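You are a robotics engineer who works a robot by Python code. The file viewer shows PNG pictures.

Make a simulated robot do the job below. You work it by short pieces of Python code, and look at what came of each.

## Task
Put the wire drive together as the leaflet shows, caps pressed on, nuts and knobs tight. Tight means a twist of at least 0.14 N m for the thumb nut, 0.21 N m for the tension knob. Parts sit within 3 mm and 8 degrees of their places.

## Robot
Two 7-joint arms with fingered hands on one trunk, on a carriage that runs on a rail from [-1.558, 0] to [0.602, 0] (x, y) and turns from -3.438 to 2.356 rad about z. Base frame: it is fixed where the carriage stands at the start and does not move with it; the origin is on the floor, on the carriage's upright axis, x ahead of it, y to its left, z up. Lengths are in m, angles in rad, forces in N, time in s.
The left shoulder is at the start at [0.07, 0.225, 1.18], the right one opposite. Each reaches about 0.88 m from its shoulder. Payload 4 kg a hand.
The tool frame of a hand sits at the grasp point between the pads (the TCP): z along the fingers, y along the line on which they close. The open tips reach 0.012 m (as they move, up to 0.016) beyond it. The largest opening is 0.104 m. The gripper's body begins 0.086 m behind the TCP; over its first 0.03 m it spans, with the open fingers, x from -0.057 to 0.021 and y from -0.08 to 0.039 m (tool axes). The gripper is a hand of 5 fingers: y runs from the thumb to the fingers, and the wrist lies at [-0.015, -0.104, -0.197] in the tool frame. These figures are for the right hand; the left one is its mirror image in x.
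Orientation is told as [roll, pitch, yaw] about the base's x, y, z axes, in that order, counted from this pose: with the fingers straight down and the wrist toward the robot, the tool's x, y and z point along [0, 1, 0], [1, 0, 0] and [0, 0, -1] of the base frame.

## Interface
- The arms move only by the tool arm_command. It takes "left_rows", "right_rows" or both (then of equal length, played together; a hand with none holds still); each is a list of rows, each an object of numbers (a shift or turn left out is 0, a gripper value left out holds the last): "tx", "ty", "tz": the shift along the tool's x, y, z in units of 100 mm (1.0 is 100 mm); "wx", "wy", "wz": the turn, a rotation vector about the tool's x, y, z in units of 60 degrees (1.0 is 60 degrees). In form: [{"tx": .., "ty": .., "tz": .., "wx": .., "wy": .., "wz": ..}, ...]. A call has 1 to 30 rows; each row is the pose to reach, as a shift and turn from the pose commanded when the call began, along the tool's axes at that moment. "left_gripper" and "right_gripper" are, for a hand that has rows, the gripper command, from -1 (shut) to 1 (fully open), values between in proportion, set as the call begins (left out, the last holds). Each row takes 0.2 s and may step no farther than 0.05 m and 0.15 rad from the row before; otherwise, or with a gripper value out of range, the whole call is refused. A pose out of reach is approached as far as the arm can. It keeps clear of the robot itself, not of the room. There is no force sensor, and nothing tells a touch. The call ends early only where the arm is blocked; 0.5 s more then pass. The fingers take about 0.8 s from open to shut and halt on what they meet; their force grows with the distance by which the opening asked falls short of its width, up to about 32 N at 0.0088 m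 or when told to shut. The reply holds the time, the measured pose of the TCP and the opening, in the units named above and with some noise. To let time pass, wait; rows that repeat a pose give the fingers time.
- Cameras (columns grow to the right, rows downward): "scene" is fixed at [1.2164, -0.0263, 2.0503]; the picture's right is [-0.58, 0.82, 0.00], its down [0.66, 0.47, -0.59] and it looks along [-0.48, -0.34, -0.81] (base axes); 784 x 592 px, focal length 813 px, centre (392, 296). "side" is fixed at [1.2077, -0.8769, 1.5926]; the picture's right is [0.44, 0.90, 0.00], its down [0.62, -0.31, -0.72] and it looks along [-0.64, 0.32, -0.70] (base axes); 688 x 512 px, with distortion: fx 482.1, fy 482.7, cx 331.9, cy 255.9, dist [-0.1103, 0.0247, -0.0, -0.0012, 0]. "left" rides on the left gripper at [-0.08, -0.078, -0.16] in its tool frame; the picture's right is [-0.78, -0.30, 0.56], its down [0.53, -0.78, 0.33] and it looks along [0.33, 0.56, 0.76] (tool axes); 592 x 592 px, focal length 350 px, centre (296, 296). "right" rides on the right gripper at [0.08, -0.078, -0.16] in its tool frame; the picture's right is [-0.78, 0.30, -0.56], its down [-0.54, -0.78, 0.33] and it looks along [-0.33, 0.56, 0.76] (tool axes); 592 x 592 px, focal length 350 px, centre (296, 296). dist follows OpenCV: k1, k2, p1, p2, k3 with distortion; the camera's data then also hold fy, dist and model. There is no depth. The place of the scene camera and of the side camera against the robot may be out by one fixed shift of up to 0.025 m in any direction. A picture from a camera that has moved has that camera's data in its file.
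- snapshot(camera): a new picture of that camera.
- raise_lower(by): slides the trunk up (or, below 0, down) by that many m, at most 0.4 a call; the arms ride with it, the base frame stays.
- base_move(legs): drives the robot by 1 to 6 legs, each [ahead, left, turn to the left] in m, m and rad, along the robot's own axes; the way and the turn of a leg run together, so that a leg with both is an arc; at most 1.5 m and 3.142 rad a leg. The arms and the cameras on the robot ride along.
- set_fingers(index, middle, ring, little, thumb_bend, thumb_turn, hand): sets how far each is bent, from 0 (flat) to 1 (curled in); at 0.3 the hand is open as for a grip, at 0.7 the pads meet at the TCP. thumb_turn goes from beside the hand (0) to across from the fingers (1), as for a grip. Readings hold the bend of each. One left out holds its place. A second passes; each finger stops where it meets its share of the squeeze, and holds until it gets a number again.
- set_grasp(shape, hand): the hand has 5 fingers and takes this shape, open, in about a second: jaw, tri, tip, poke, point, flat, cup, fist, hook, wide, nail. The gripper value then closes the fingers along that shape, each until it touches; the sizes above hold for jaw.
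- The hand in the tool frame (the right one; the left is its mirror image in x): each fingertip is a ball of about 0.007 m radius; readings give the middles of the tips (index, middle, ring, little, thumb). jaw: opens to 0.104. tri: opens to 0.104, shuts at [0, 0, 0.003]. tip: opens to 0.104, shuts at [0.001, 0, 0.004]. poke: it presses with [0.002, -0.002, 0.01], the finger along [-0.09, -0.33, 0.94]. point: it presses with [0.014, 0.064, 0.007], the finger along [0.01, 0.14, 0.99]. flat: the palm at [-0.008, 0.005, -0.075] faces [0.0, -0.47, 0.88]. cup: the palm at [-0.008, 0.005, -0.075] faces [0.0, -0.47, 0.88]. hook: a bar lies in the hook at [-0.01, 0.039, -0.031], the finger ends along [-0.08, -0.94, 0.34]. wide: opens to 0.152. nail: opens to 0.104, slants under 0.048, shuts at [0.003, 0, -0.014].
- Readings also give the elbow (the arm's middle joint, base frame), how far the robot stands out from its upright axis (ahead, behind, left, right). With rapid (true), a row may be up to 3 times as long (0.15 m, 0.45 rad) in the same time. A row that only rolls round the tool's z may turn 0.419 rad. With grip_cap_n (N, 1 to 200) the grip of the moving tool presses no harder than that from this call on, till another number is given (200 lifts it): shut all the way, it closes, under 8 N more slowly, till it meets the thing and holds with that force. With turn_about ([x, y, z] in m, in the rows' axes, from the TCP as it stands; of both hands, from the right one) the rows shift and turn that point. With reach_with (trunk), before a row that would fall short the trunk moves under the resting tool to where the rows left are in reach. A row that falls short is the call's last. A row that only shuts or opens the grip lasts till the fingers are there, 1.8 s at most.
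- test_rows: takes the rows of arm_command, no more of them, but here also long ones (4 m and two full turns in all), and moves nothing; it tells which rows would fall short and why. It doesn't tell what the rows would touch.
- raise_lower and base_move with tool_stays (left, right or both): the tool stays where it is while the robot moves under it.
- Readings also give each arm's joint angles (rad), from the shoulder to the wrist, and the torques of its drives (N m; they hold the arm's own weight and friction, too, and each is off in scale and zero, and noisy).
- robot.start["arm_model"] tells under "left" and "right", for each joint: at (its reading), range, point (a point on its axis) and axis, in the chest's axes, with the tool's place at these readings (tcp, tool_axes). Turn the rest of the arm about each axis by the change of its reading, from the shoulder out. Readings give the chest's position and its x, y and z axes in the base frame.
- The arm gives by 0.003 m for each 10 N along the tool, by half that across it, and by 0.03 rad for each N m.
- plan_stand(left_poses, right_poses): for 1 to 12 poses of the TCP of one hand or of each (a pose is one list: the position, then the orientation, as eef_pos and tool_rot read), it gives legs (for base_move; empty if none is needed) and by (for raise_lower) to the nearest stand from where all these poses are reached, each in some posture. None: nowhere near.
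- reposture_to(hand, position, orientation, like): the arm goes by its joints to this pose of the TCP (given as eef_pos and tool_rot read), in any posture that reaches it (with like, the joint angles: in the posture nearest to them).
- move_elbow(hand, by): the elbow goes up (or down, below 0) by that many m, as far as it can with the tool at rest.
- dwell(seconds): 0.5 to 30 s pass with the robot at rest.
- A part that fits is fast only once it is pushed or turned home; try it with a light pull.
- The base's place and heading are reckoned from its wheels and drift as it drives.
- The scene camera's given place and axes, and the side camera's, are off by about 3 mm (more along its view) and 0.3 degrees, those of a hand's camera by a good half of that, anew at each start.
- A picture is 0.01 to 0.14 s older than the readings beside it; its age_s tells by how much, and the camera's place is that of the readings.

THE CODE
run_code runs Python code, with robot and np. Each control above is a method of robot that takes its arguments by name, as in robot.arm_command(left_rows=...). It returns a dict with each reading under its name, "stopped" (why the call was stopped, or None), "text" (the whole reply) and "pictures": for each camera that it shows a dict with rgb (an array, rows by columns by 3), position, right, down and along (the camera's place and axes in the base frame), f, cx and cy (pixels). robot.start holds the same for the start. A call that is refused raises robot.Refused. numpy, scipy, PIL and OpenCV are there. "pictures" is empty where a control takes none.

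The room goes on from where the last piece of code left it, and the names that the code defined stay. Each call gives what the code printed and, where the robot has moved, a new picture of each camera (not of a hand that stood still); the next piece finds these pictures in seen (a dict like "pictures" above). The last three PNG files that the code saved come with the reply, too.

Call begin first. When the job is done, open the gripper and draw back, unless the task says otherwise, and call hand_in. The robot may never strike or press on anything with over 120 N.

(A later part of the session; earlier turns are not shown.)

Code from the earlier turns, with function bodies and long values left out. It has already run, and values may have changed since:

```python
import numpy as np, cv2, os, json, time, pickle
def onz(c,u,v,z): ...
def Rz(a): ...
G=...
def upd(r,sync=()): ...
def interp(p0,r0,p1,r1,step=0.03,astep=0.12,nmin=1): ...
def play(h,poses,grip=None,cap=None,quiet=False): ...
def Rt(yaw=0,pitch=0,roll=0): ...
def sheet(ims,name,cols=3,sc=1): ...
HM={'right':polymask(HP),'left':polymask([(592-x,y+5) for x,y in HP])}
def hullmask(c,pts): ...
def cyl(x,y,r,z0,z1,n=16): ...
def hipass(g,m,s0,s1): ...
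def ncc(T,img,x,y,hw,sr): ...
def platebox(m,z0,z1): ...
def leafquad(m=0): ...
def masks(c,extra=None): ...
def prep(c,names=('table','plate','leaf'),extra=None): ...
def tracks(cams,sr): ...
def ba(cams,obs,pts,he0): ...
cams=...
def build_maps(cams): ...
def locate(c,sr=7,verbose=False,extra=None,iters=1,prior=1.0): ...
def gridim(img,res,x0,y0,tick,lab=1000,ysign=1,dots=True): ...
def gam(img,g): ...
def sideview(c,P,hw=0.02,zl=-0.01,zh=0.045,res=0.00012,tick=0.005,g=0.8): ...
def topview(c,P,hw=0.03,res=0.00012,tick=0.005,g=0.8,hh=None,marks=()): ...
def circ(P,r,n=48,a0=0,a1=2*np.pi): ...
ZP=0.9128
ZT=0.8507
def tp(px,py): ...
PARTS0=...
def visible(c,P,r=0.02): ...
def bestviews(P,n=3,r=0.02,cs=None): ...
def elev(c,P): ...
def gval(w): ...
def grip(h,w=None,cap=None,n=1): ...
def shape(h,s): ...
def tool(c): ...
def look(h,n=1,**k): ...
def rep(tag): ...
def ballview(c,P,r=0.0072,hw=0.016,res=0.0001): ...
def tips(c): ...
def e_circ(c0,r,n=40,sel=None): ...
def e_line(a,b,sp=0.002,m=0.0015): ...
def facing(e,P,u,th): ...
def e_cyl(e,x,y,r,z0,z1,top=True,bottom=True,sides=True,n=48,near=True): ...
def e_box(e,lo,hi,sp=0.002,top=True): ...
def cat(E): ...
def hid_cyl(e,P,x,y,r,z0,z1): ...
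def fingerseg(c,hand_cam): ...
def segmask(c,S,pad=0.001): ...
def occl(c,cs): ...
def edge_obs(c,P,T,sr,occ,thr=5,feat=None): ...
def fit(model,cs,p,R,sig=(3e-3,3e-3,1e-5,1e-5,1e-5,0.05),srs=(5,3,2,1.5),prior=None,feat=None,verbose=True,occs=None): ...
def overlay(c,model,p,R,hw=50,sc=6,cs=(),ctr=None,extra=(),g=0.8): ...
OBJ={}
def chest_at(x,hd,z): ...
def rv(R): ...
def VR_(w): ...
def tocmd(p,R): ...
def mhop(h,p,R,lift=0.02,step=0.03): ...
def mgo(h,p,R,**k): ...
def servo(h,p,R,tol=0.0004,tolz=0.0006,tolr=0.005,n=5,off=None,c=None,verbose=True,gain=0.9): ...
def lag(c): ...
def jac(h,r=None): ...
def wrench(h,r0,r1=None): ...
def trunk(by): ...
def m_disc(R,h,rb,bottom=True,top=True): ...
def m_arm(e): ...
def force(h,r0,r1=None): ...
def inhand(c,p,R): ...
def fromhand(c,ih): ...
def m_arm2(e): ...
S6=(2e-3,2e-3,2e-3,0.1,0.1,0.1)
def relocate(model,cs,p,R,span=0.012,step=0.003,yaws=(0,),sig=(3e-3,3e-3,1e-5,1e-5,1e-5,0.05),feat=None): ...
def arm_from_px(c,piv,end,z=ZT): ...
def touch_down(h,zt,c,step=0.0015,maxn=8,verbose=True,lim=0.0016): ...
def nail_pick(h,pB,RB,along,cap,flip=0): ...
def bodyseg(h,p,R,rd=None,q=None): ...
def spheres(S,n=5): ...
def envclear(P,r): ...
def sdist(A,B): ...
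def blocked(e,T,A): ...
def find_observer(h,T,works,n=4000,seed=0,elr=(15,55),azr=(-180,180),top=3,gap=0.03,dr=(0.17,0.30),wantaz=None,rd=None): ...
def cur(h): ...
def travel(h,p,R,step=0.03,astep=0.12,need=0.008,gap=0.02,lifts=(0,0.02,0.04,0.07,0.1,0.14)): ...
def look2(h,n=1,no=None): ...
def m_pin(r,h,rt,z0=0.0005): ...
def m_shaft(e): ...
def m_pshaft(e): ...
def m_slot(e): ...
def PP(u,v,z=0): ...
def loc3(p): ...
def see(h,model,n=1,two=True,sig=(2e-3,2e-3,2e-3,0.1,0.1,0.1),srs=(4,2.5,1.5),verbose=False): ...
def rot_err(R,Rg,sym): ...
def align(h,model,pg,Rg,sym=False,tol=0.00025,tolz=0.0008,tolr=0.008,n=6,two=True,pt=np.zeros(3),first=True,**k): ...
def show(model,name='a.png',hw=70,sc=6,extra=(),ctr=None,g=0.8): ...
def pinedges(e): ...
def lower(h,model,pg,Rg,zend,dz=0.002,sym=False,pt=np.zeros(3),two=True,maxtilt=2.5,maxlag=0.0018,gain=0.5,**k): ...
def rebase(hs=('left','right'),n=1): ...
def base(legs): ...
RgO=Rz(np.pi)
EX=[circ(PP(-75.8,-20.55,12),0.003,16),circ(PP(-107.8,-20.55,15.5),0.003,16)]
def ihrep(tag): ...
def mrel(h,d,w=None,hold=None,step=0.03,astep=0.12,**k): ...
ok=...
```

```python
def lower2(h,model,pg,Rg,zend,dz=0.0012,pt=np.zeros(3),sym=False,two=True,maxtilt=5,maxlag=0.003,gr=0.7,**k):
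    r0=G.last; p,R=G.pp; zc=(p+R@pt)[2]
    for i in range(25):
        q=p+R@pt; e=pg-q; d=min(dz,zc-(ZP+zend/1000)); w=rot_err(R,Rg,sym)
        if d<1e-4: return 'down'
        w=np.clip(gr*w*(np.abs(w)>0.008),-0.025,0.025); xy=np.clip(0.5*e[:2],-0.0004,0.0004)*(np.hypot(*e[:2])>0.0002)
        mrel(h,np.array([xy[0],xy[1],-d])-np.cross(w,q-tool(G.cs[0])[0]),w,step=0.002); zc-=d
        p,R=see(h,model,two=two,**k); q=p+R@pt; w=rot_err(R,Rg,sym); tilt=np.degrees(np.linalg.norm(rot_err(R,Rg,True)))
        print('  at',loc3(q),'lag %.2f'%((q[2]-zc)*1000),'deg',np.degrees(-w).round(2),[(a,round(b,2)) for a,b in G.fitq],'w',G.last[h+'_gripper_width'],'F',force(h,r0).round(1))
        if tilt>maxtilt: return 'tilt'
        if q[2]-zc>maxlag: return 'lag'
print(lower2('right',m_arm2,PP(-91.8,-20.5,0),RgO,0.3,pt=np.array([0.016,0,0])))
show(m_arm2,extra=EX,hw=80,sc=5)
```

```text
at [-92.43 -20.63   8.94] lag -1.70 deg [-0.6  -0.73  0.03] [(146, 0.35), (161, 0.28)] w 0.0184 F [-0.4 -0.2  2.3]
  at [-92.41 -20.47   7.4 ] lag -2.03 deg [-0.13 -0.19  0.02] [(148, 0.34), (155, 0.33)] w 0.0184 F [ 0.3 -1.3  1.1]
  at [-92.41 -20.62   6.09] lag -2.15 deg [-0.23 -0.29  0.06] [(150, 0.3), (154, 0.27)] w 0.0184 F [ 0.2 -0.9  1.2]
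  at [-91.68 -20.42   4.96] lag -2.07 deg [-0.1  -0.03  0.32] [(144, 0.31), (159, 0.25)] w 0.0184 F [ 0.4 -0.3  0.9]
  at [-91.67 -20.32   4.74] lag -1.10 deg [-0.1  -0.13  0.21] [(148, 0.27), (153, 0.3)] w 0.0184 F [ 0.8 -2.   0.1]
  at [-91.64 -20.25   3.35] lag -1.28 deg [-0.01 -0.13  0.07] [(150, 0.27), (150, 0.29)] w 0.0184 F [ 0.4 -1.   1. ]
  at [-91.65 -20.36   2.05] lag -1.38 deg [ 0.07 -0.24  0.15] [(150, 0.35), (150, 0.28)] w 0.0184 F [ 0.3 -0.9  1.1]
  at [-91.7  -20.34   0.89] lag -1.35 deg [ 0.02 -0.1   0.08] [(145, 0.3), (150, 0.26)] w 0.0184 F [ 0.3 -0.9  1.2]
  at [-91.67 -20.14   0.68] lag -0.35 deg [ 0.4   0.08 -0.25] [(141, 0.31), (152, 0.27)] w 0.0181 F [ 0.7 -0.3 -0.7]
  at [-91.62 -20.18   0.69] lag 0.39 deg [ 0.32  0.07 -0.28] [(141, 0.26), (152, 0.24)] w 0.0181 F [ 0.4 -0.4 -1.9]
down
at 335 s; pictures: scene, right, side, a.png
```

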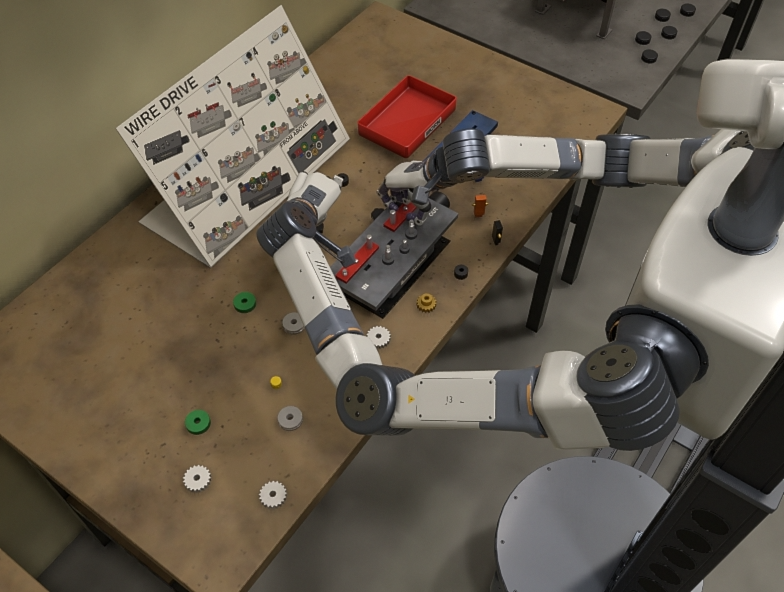

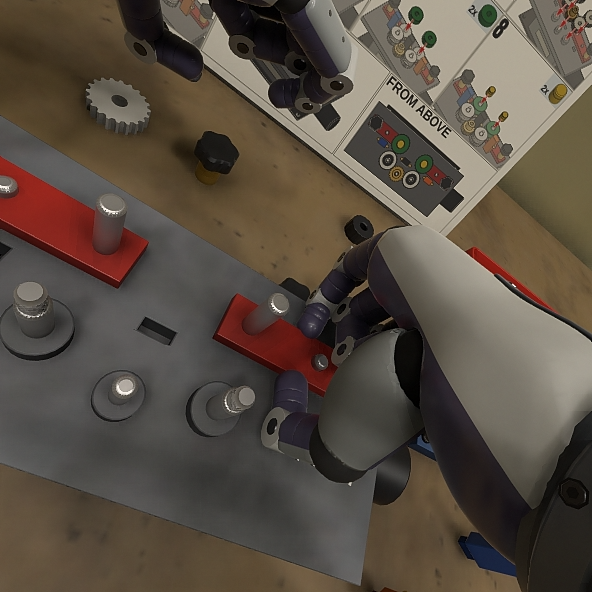

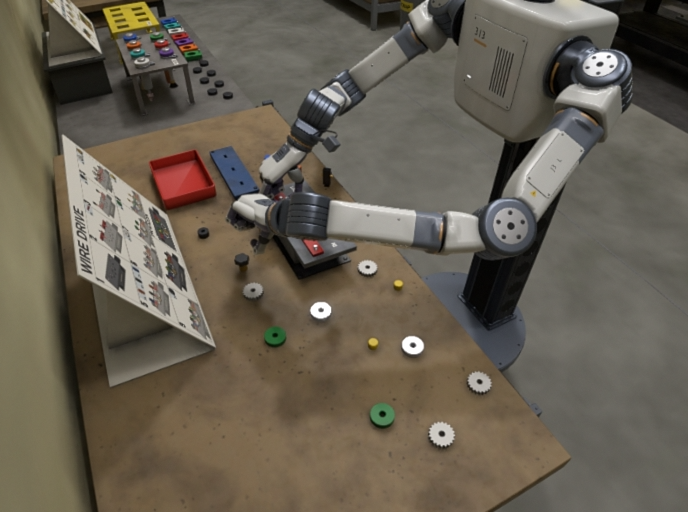

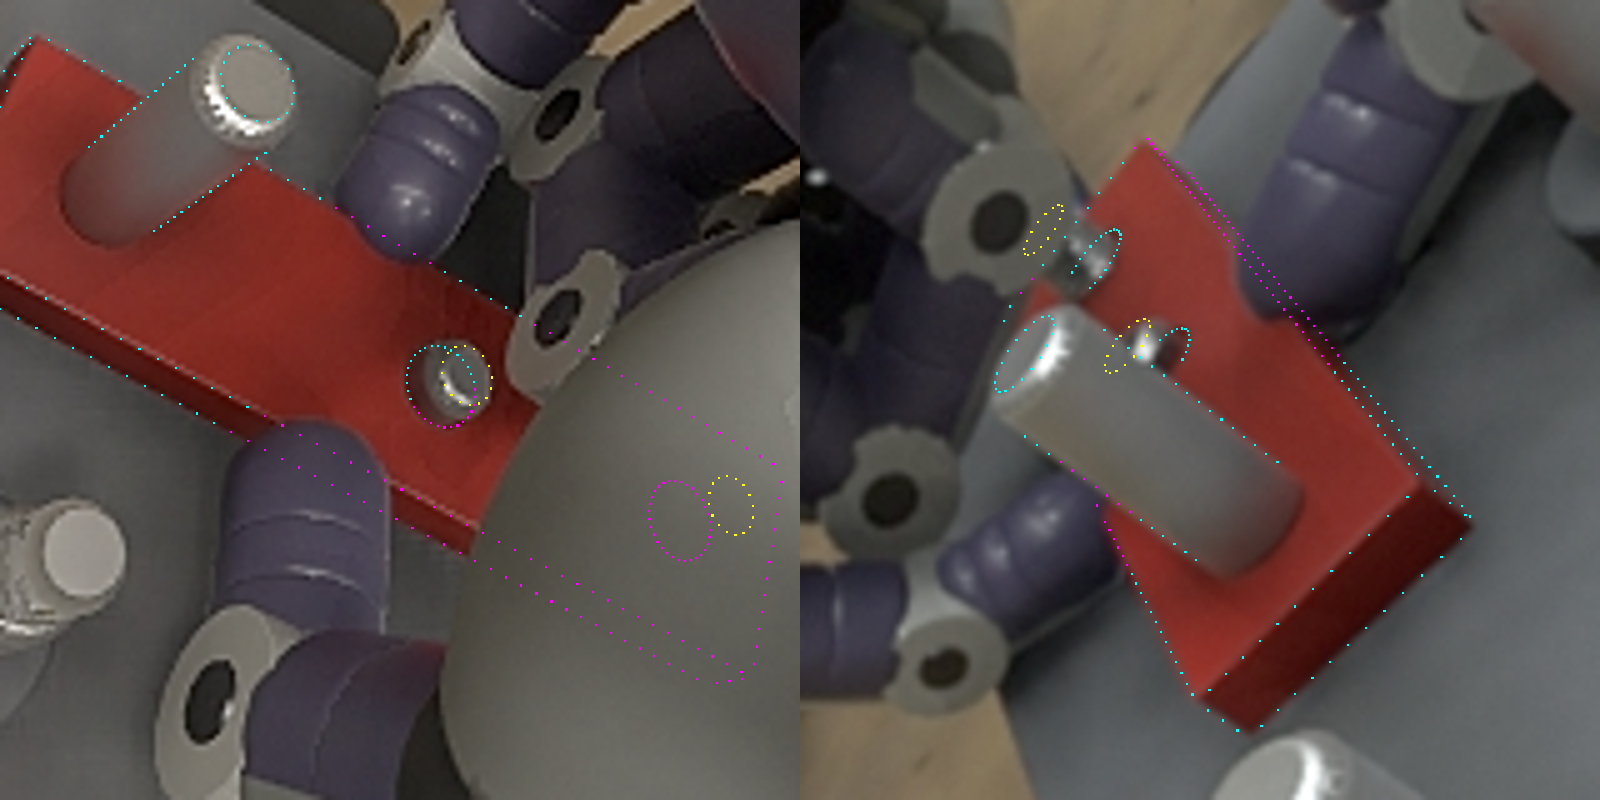

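```python
grip('right',0.032); mrel('right',[0,0,0.012],step=0.004,hold=0); mrel('right',[0,0,0.04],step=0.01,hold=1)
cs=look2('right',3); OBJ['armO']=fit(m_arm2,cs,PP(-75.8,-20.55),RgO,sig=S6); print(loc3(OBJ['armO'][0]))
P=PARTS0['knobA']
ims=[topview(c,P+[0,0,0.029],hw=0.024,res=0.0001,g=0.5) for c in (cs[0],cams[7],cs[1])]+[sideview(c,P,hw=0.024,zl=-0.012,zh=0.046,res=0.00012,g=0.5) for c in(cs[0],cams[1],cs[1])]
sheet(ims,'a.png')
```

```text
fit p [ 0.3763 -0.5908  0.9134] rv deg [ -0.34  -0.1  179.8 ] n/med [(183, 0.25), (238, 0.25)]
[-75.69 -20.28   0.62]
at 339 s; pictures: scene, right, side, a.png
```

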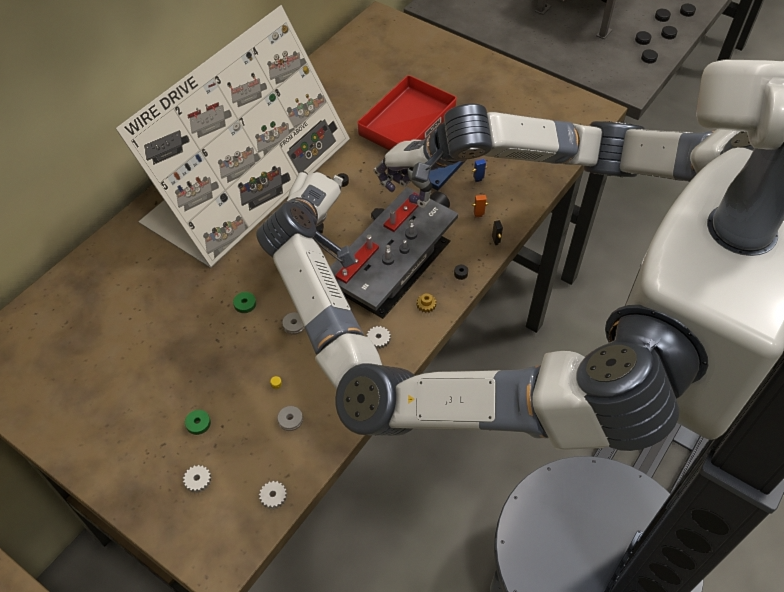

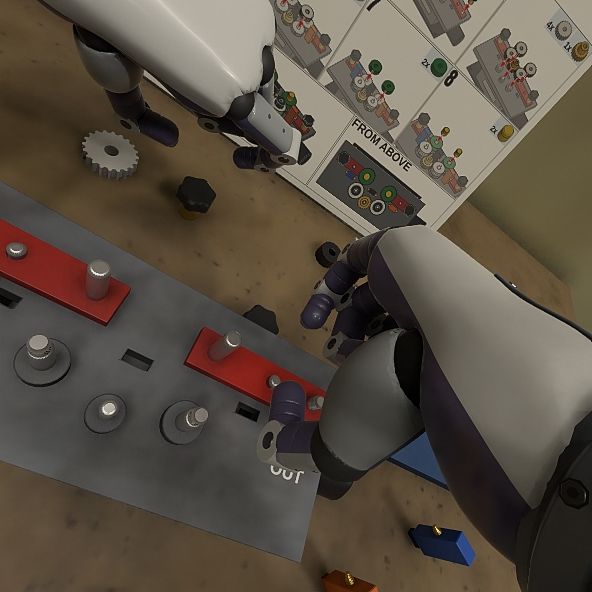

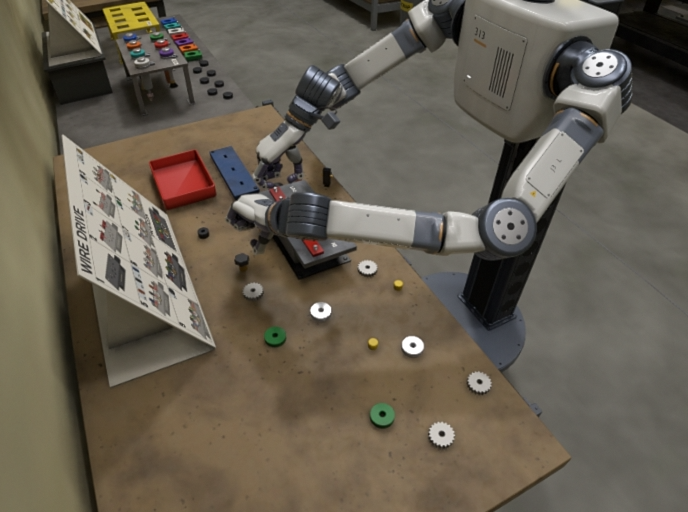

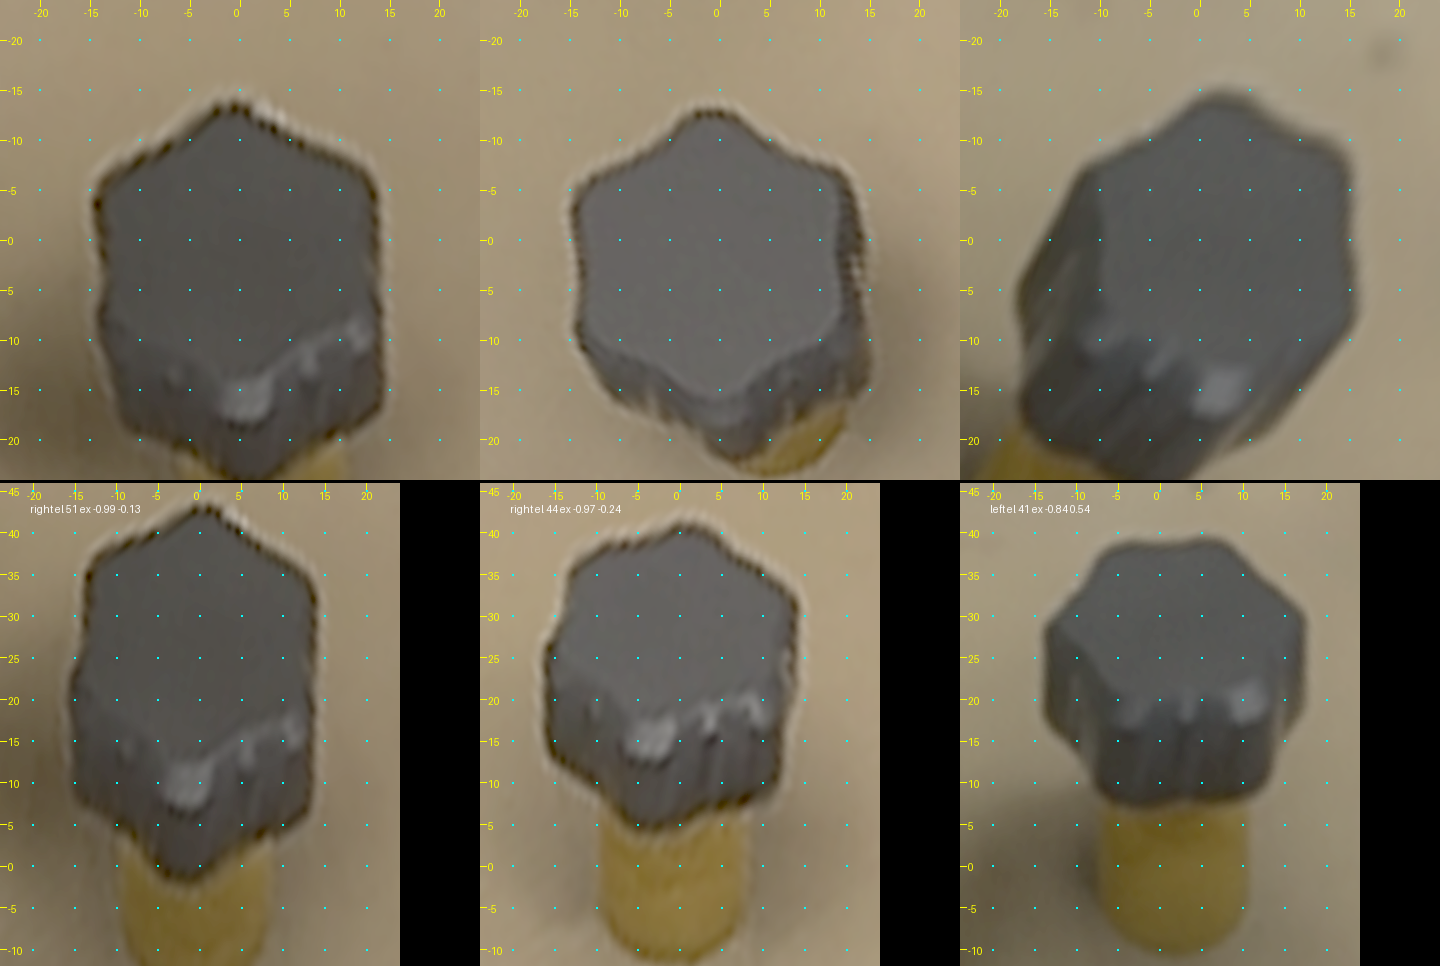

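```python
KD=dict(r0=0.01475,ra=0.00125,zb=0.018,zt=0.0293,rs=0.009)
def lobed(r0,ra,z,n=72,k=6):
    a=np.arange(n)*2*np.pi/n; r=r0+ra*np.cos(k*a); dr=-ra*k*np.sin(k*a); u=np.c_[np.cos(a),np.sin(a),0*a]; v=np.c_[-np.sin(a),np.cos(a),0*a]
    T=dr[:,None]*u+r[:,None]*v; T/=np.linalg.norm(T,axis=1,keepdims=True); return r[:,None]*u+[0,0,z],T,u
def m_knob(e):
    d=KD; h=np.r_[e[:2],0]/np.linalg.norm(e[:2])
    P,T,u=lobed(d['r0']-0.0007,d['ra'],d['zt']); k=u@h<-0.25; E=[(P[k],T[k])]
    P,T,u=lobed(d['r0']-0.0003,d['ra'],d['zb']); k=(u@h>0.3)&facing(e,P,u,0.1); E.append((P[k],T[k]))
    P,T=cat(e_cyl(e,0,0,d['rs'],0.0003,d['zb'],top=False,n=40)); k=~hid_cyl(e,P,0,0,d['r0']+0.0015,d['zb'],d['zt']); E.append((P[k],T[k]))
    return cat(E)
cv=[cs[0],cs[1],cams[7],cams[1],cams[0],cams[10],cams[16]]
kp=fit(m_knob,cv,P+[0.001,0.0013,0],Rz(np.radians(30)),occs=[HM[c['cam']] for c in cv])
def tune(model,D,cs,pp,keys,steps=(0.0004,0.0002),sig=(3e-3,3e-3,1e-5,1e-5,1e-5,0.05),occs=None):
    occs=occs or [occl(c,cs) for c in cs]
    def score():
        fit(model,cs,*pp,sig=sig,srs=(2,1.5),verbose=False,occs=occs); return sum(a*b for a,b in G.fitq)/sum(a for a,b in G.fitq)
    best=score()
    for st in steps:
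        for k in keys:
            for sg in(1,-1):
                while True:
                    D[k]+=sg*st; s=score()
                    if s<best-1e-3: best=s
                    else: D[k]-=sg*st; break
    print({k:round(v*1000,2) for k,v in D.items()},round(best,3))
tune(m_knob,KD,cv,kp,list(KD),occs=[HM[c['cam']] for c in cv])
OBJ['knobA']=kp=fit(m_knob,cv,*kp,occs=[HM[c['cam']] for c in cv])
ims=[overlay(c,m_knob,*kp,hw=40,sc=5,ctr=kp[0]+[0,0,0.018],g=0.6) for c in cv]
cb=cams[7]; pb=onz(cb,155,433,ZT+0.028); pb[2]=ZT; print(pb)
ims+=[topview(cb,pb+[0,0,0.029],hw=0.024,res=0.00012,g=0.5)]
sheet(ims,'a.png',cols=4)
```

```text
fit p [ 0.4805 -0.7259  0.8507] rv deg [ 0.   -0.   31.61] n/med [(67, 0.34), (33, 1.14), (62, 0.89), (83, 0.74), (75, 0.3), (84, 0.9), (79, 0.8)]
{'r0': 14.35, 'ra': 1.25, 'zb': 18.8, 'zt': 29.9, 'rs': 10.4} 0.414
fit p [ 0.4804 -0.7255  0.8507] rv deg [ 0.   -0.   31.92] n/med [(77, 0.31), (56, 0.85), (70, 0.41), (82, 0.37), (77, 0.21), (82, 0.59), (76, 0.33)]
[ 0.3864 -0.6455  0.8507]
at 339 s; pictures: a.png
```

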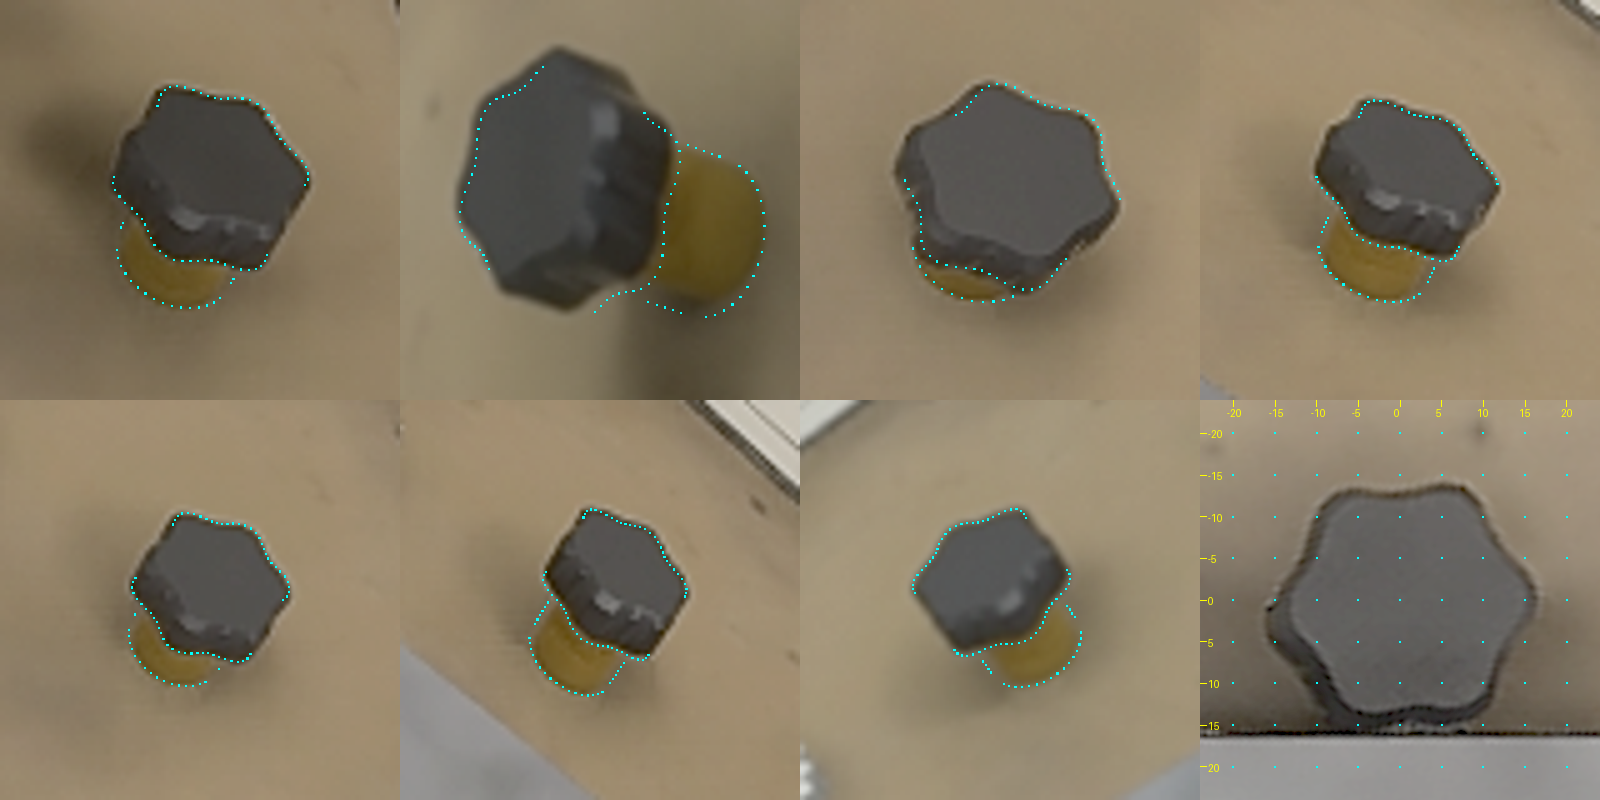

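```python
KD.update(r0=0.01475,ra=0.00115,zb=0.0205,zt=0.0315,rs=0.009)
occs=[HM[c['cam']] for c in cv]
kp=fit(m_knob,cv,[0.4803,-0.723,ZT],Rz(np.radians(32)),occs=occs)
tune(m_knob,KD,cv,kp,list(KD),occs=occs)
OBJ['knobA']=kp=fit(m_knob,cv,*kp,occs=occs)
ims=[overlay(c,m_knob,*kp,hw=40,sc=5,ctr=kp[0]+[0,0,0.018],g=0.6) for c in cv]
pb=onz(cb,155,433,ZT+0.031); pb[2]=ZT
OBJ['knobB']=fit(m_knob,[cb],pb,Rz(np.radians(3)),occs=[HM['right']]); ims+=[overlay(cb,m_knob,*OBJ['knobB'],hw=40,sc=5,ctr=pb+[0,0,0.025],g=0.6)]
sheet(ims,'a.png',cols=4)
```

```text
fit p [ 0.4802 -0.7239  0.8507] rv deg [ 0. -0. 32.] n/med [(78, 0.37), (85, 0.39), (71, 0.26), (84, 0.27), (77, 0.26), (88, 0.3), (84, 0.33)]
{'r0': 14.35, 'ra': 1.15, 'zb': 21.3, 'zt': 32.3, 'rs': 9.0} 0.191
fit p [ 0.4802 -0.7235  0.8507] rv deg [ 0.   -0.   32.23] n/med [(79, 0.18), (86, 0.23), (73, 0.32), (86, 0.14), (79, 0.12), (91, 0.13), (87, 0.23)]
fit p [ 0.3862 -0.6454  0.8507] rv deg [ 0.  -0.   3.8] n/med [(45, 0.3)]
at 339 s; pictures: a.png
```

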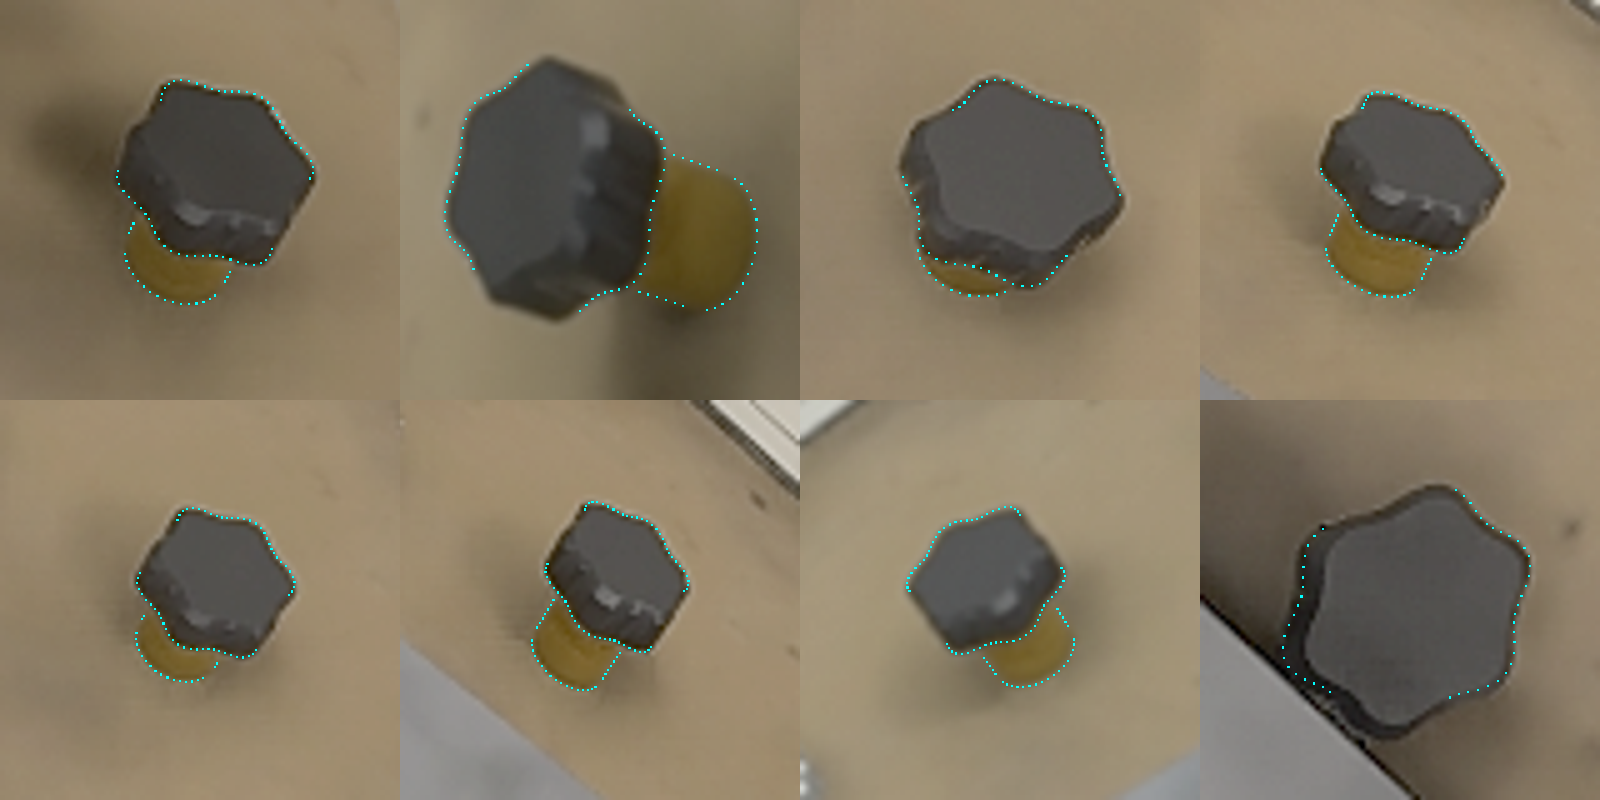

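```python
lib17 = r'''
def approach(h,model,key,psi,zg,w,zabove=0.045,sig=(3e-3,3e-3,1e-5,1e-5,1e-5,0.05),off=np.zeros(3),yaws=(0,),R=None):
    "open hand above the part, part refitted; zg: TCP height over the table when gripping"
    p,Ro=OBJ[key]; Rg=Rt(psi) if R is None else R
    if abs(G.last[h+'_gripper_width']-w)>0.002: grip(h,w)
    travel(h,p+[0,0,max(zg+zabove,0.078)]-Rg@off,Rg,step=0.025)
    c=look(h,2); pp=relocate(model,[c],p,Ro,span=0.003,sig=sig,yaws=yaws); G.cs=[c]; G.pp=pp
    if np.linalg.norm(pp[0]-p)>0.004 or G.fitq[0][0]<25 or G.fitq[0][1]>0.6: raise RuntimeError('part not where expected')
    OBJ[key]=pp; return Rg
def descend(h,model,key,Rg,zg,dz=0.016,sig=(3e-3,3e-3,1e-5,1e-5,1e-5,0.05),off=np.zeros(3),tol=0.0005):
    p,Ro=OBJ[key]; c=G.cs[0]; pt,R_=tool(c); e=p+[0,0,zg+dz]-(pt+R_@off)
    mrel(h,[e[0],e[1],0],hold=0); mrel(h,[0,0,e[2]],step=0.012,hold=1)
    c=servo(h,p+[0,0,zg+dz],Rg,tol=0.0008,tolz=0.002,tolr=0.015,n=2,off=off)
    pp=fit(model,[c],p,Ro,sig=sig); G.cs=[c]; G.pp=pp
    if np.linalg.norm(pp[0]-p)>0.003 or G.fitq[0][0]<20: raise RuntimeError('part not where expected')
    pt,R_=tool(c); e=p+[0,0,zg]-(pt+R_@off); mrel(h,e,step=0.005,hold=1)
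    c=servo(h,p+[0,0,zg],Rg,tol=tol,tolz=0.0007,tolr=0.015,n=4,off=off); G.cs=[c]; return c
def close_lift(h,model,key,cap,lift=0.010,sig=(3e-3,3e-3,1e-5,1e-5,1e-5,0.05),srs=(6,4,2.5,1.5),hw=60,g=0.7):
    grip(h,None,cap=cap); play(h,[G.cmd[h]]*3); c=look(h,2); print('shut',G.last[h+'_gripper_width'],np.array(G.last[h+'_fingertips'])[[0,1,4]].tolist())
    pp=fit(model,[c],*OBJ[key],sig=sig,srs=srs); G.IH=inhand(c,*pp); print('in hand',(G.IH[0]*1000).round(2)); ims=[overlay(c,model,*pp,hw=hw,sc=6,g=g)]
    mrel(h,[0,0,lift],step=0.004); pp=see(h,model,n=2,two=False,srs=srs,sig=(1.5e-3,1.5e-3,1.5e-3,0.05,0.05,sig[5]),verbose=True)
    print('in hand',(G.IH[0]*1000).round(2),G.last[h+'_gripper_width'],np.array(G.last[h+'_fingertips'])[[0,1,4]].tolist()); ims+=[overlay(G.cs[0],model,*pp,hw=hw,sc=6,g=g)]; sheet(ims,'a.png')
'''
open('lib17.py','w').write(lib17); exec(lib17)
travel('right',[0.27,-0.52,1.05],Rt(0.5,0.2))
travel('left',[0.56,-0.68,1.0],Rt(-0.5)); shape('left','tri')
Rg=approach('left',m_knob,'knobA',np.radians(-28),0.0305,0.044)
descend('left',m_knob,'knobA',Rg,0.0305)
close_lift('left',m_knob,'knobA',12)
```

```text
fit p [ 0.48   -0.7237  0.8507] rv deg [ 0.   -0.   32.18] n/med [(70, 0.26)]
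servo left it 2 err mm [-0.73 -0.06  0.05] mrad [ 2.6 -2.3  0.9]
fit p [ 0.4803 -0.7234  0.8507] rv deg [ 0.   -0.   32.81] n/med [(70, 0.34)]
servo left it 2 err mm [0.08 0.44 0.04] mrad [ 2.3 -2.3  0.9]
shut 0.0206 [[-0.0076, 0.0174, 0.0044], [0.0095, 0.0177, 0.0032], [0.0001, -0.0198, 0.0034]]
fit p [ 0.4808 -0.7223  0.8507] rv deg [ 0.   -0.   33.14] n/med [(37, 0.25)]
in hand [ 0.05 -1.13 30.4 ]
fit p [ 0.4815 -0.7233  0.8608] rv deg [-1.12 -0.84 34.06] n/med [(36, 0.15)]
in hand [ 0.74 -1.03 30.71] 0.0207 [[-0.0076, 0.0174, 0.0044], [0.0095, 0.0177, 0.0032], [0.0001, -0.0198, 0.0034]]
at 357 s; pictures: scene, right, left, side, a.png
```

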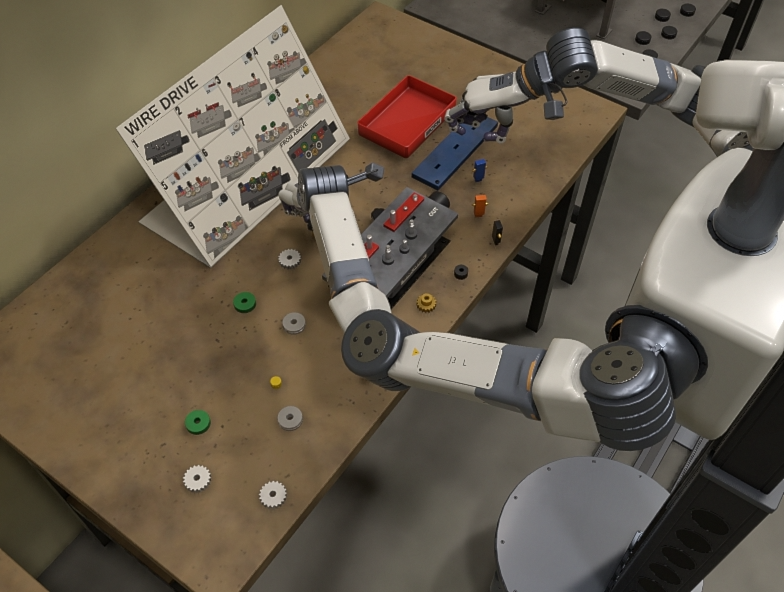

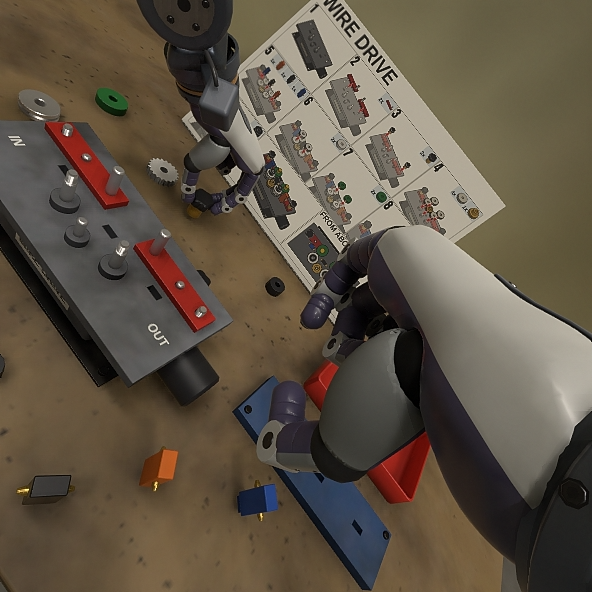

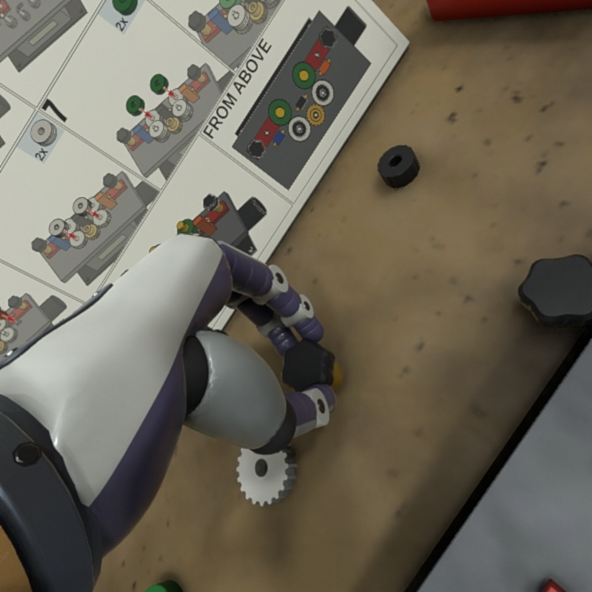

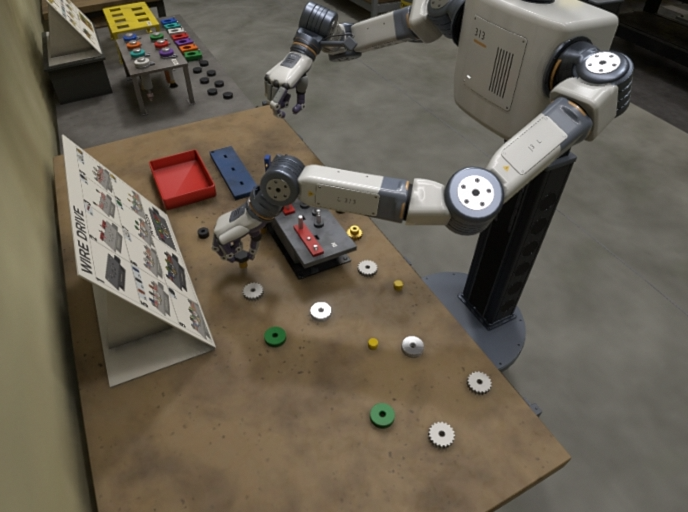

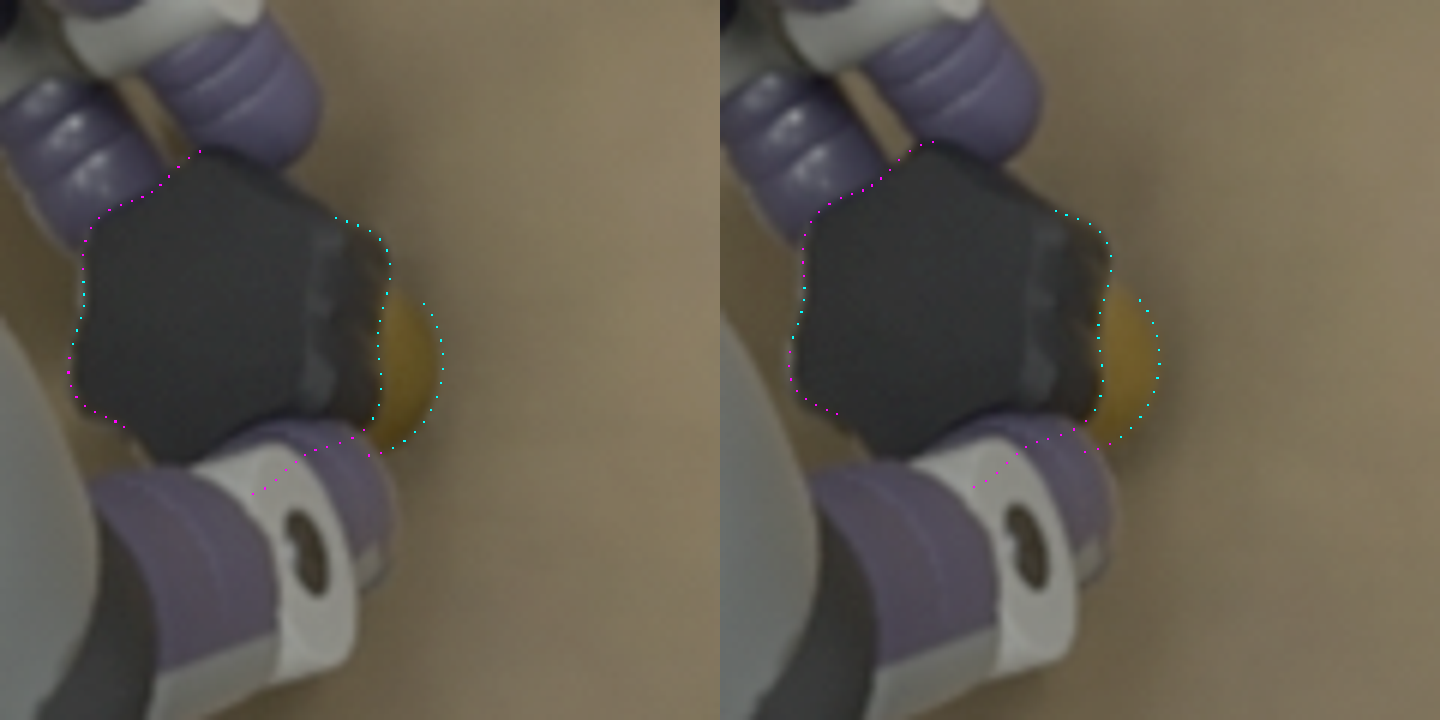

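```python
def ihturn(psi,R=None):
    "tool axes that hold the part upright, near yaw psi"
    Rw=Rt(psi) if R is None else R; a=(Rw@G.IH[1])[:,2]; return VR_(np.cross(a,[0,0,1.]))@Rw
mrel('left',[0,0,0.05],step=0.01,hold=0); mrel('left',[0,0,0.06],step=0.015,hold=0)
STI=PP(107.8,-20.45); Rw=ihturn(0.45); pw=STI+[0,0,0.02]-Rw@G.IH[0]
works=[(pw,Rw),(pw+[0,0,0.04],Rw)]+[(pw+[0,0,-0.01],Rt(a)) for a in(0.6,0,-0.6,-1.3)]
Tpts=[STI+[x,y,z] for x,y in((-0.008,0.005),(-0.008,-0.005),(0,0.009),(0,-0.009)) for z in(0.01,0.022)]
OB=find_observer('right',Tpts,works,top=5,elr=(18,40),dr=(0.19,0.3))
```

```text
obs score 1.54 dist 0.211 el 20 az -173 ang 46 blk 0.00 [143. 112.] [ 0.5058 -0.7287  0.9441] [ 1.15  0.08 -0.86  0.54  1.96 -1.07 -1.91]
obs score 1.56 dist 0.297 el 25 az 83 ang 62 blk 0.00 [280.  73.] [ 0.4462 -0.4224  0.9622] [ 1.67  0.05 -1.91  2.04  0.99 -1.89  1.67]
obs score 1.59 dist 0.285 el 30 az 86 ang 56 blk 0.00 [250. 123.] [ 0.4854 -0.431   0.9193] [ 1.14  0.27 -1.59  2.13  0.39 -1.89  1.81]
obs score 1.61 dist 0.190 el 25 az 166 ang 37 blk 0.00 [134. 105.] [ 0.476  -0.7088  0.9403] [ 0.97  0.33 -0.95  1.22  1.4  -0.66 -1.05]
at 360 s; pictures: scene, left, side
```

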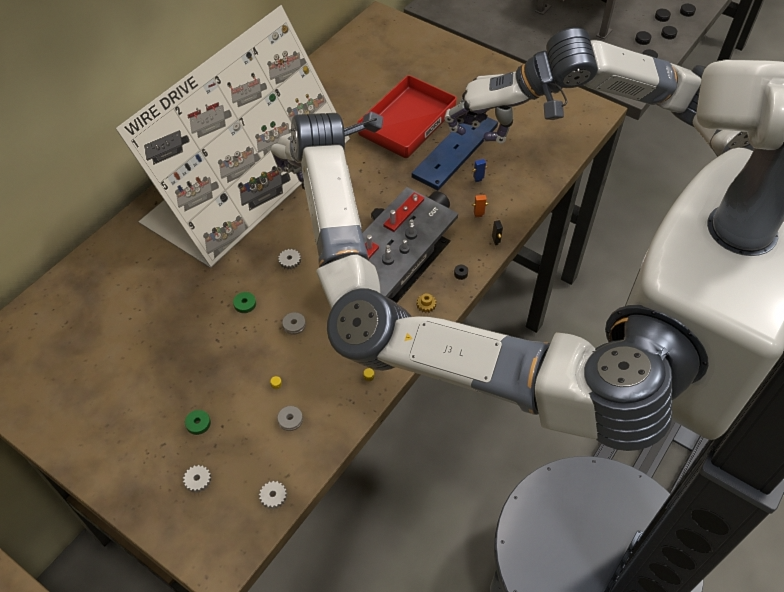

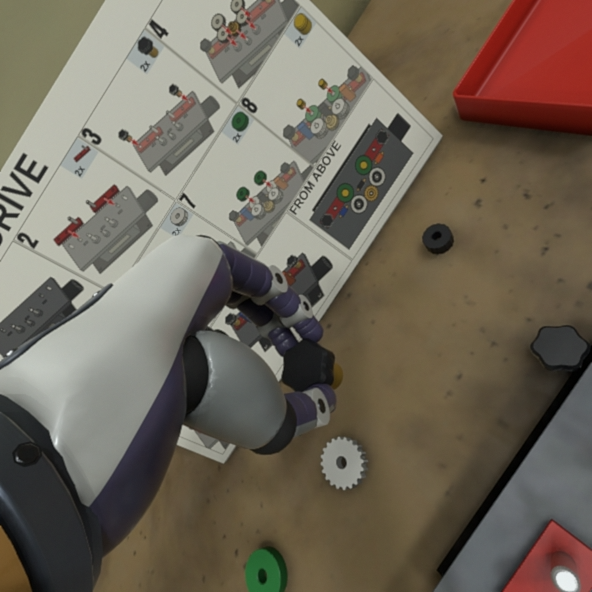

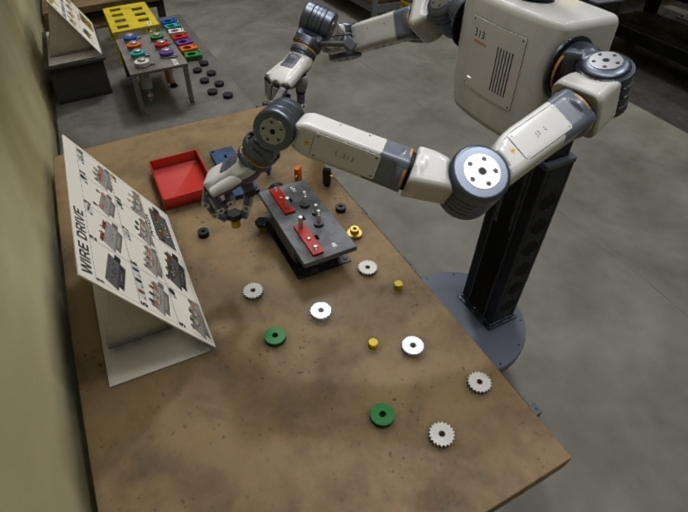

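```python
travel('left',pw+[0,0,0.045],Rw,step=0.02)
travel('right',*OB[3])
mgo('left',pw+[0,0,0.008],Rw,step=0.008)
G.hold=1
SK=(2e-3,2e-3,2e-3,0.04,0.04,0.1)
ok=align('left',m_knob,STI+[0,0,0.0185],np.eye(3),sym=True,tolr=0.015,tol=0.0003,n=6,sig=SK); print(ok)
EX=[circ(STI+[0,0,0.0155],0.003,16)]
show(m_knob,extra=EX,hw=60,sc=6,ctr=STI+[0,0,0.03],g=0.7)
```

```text
at [110.4  -21.46  29.66] err [ 2.6  -1.01 11.16] deg [-0.1  -2.26  0.  ] [(35, 0.41), (71, 0.27)] w 0.0204
  at [107.99 -20.71  18.76] err [ 0.19 -0.26  0.26] deg [-0.08 -0.7   0.  ] [(34, 0.44), (70, 0.28)] w 0.0204
  at [107.46 -20.86  18.59] err [-0.34 -0.41  0.09] deg [ 0.03 -0.19 -0.  ] [(34, 0.43), (69, 0.27)] w 0.0204
  at [108.34 -20.15  19.3 ] err [0.54 0.3  0.8 ] deg [ 0.21 -0.18 -0.  ] [(35, 0.39), (69, 0.36)] w 0.0204
  at [107.8  -20.81  17.91] err [ 0.   -0.36 -0.59] deg [-0.02 -0.08  0.  ] [(34, 0.49), (69, 0.27)] w 0.0204
  at [107.24 -21.27  18.08] err [-0.56 -0.82 -0.42] deg [-0.93  0.37 -0.  ] [(35, 0.37), (68, 0.28)] w 0.0214
  at [106.42 -20.12  19.17] err [-1.38  0.33  0.67] deg [-0.59  0.46 -0.  ] [(35, 0.38), (67, 0.25)] w 0.0214
False
at 370 s; pictures: scene, right, left, side, a.png
```

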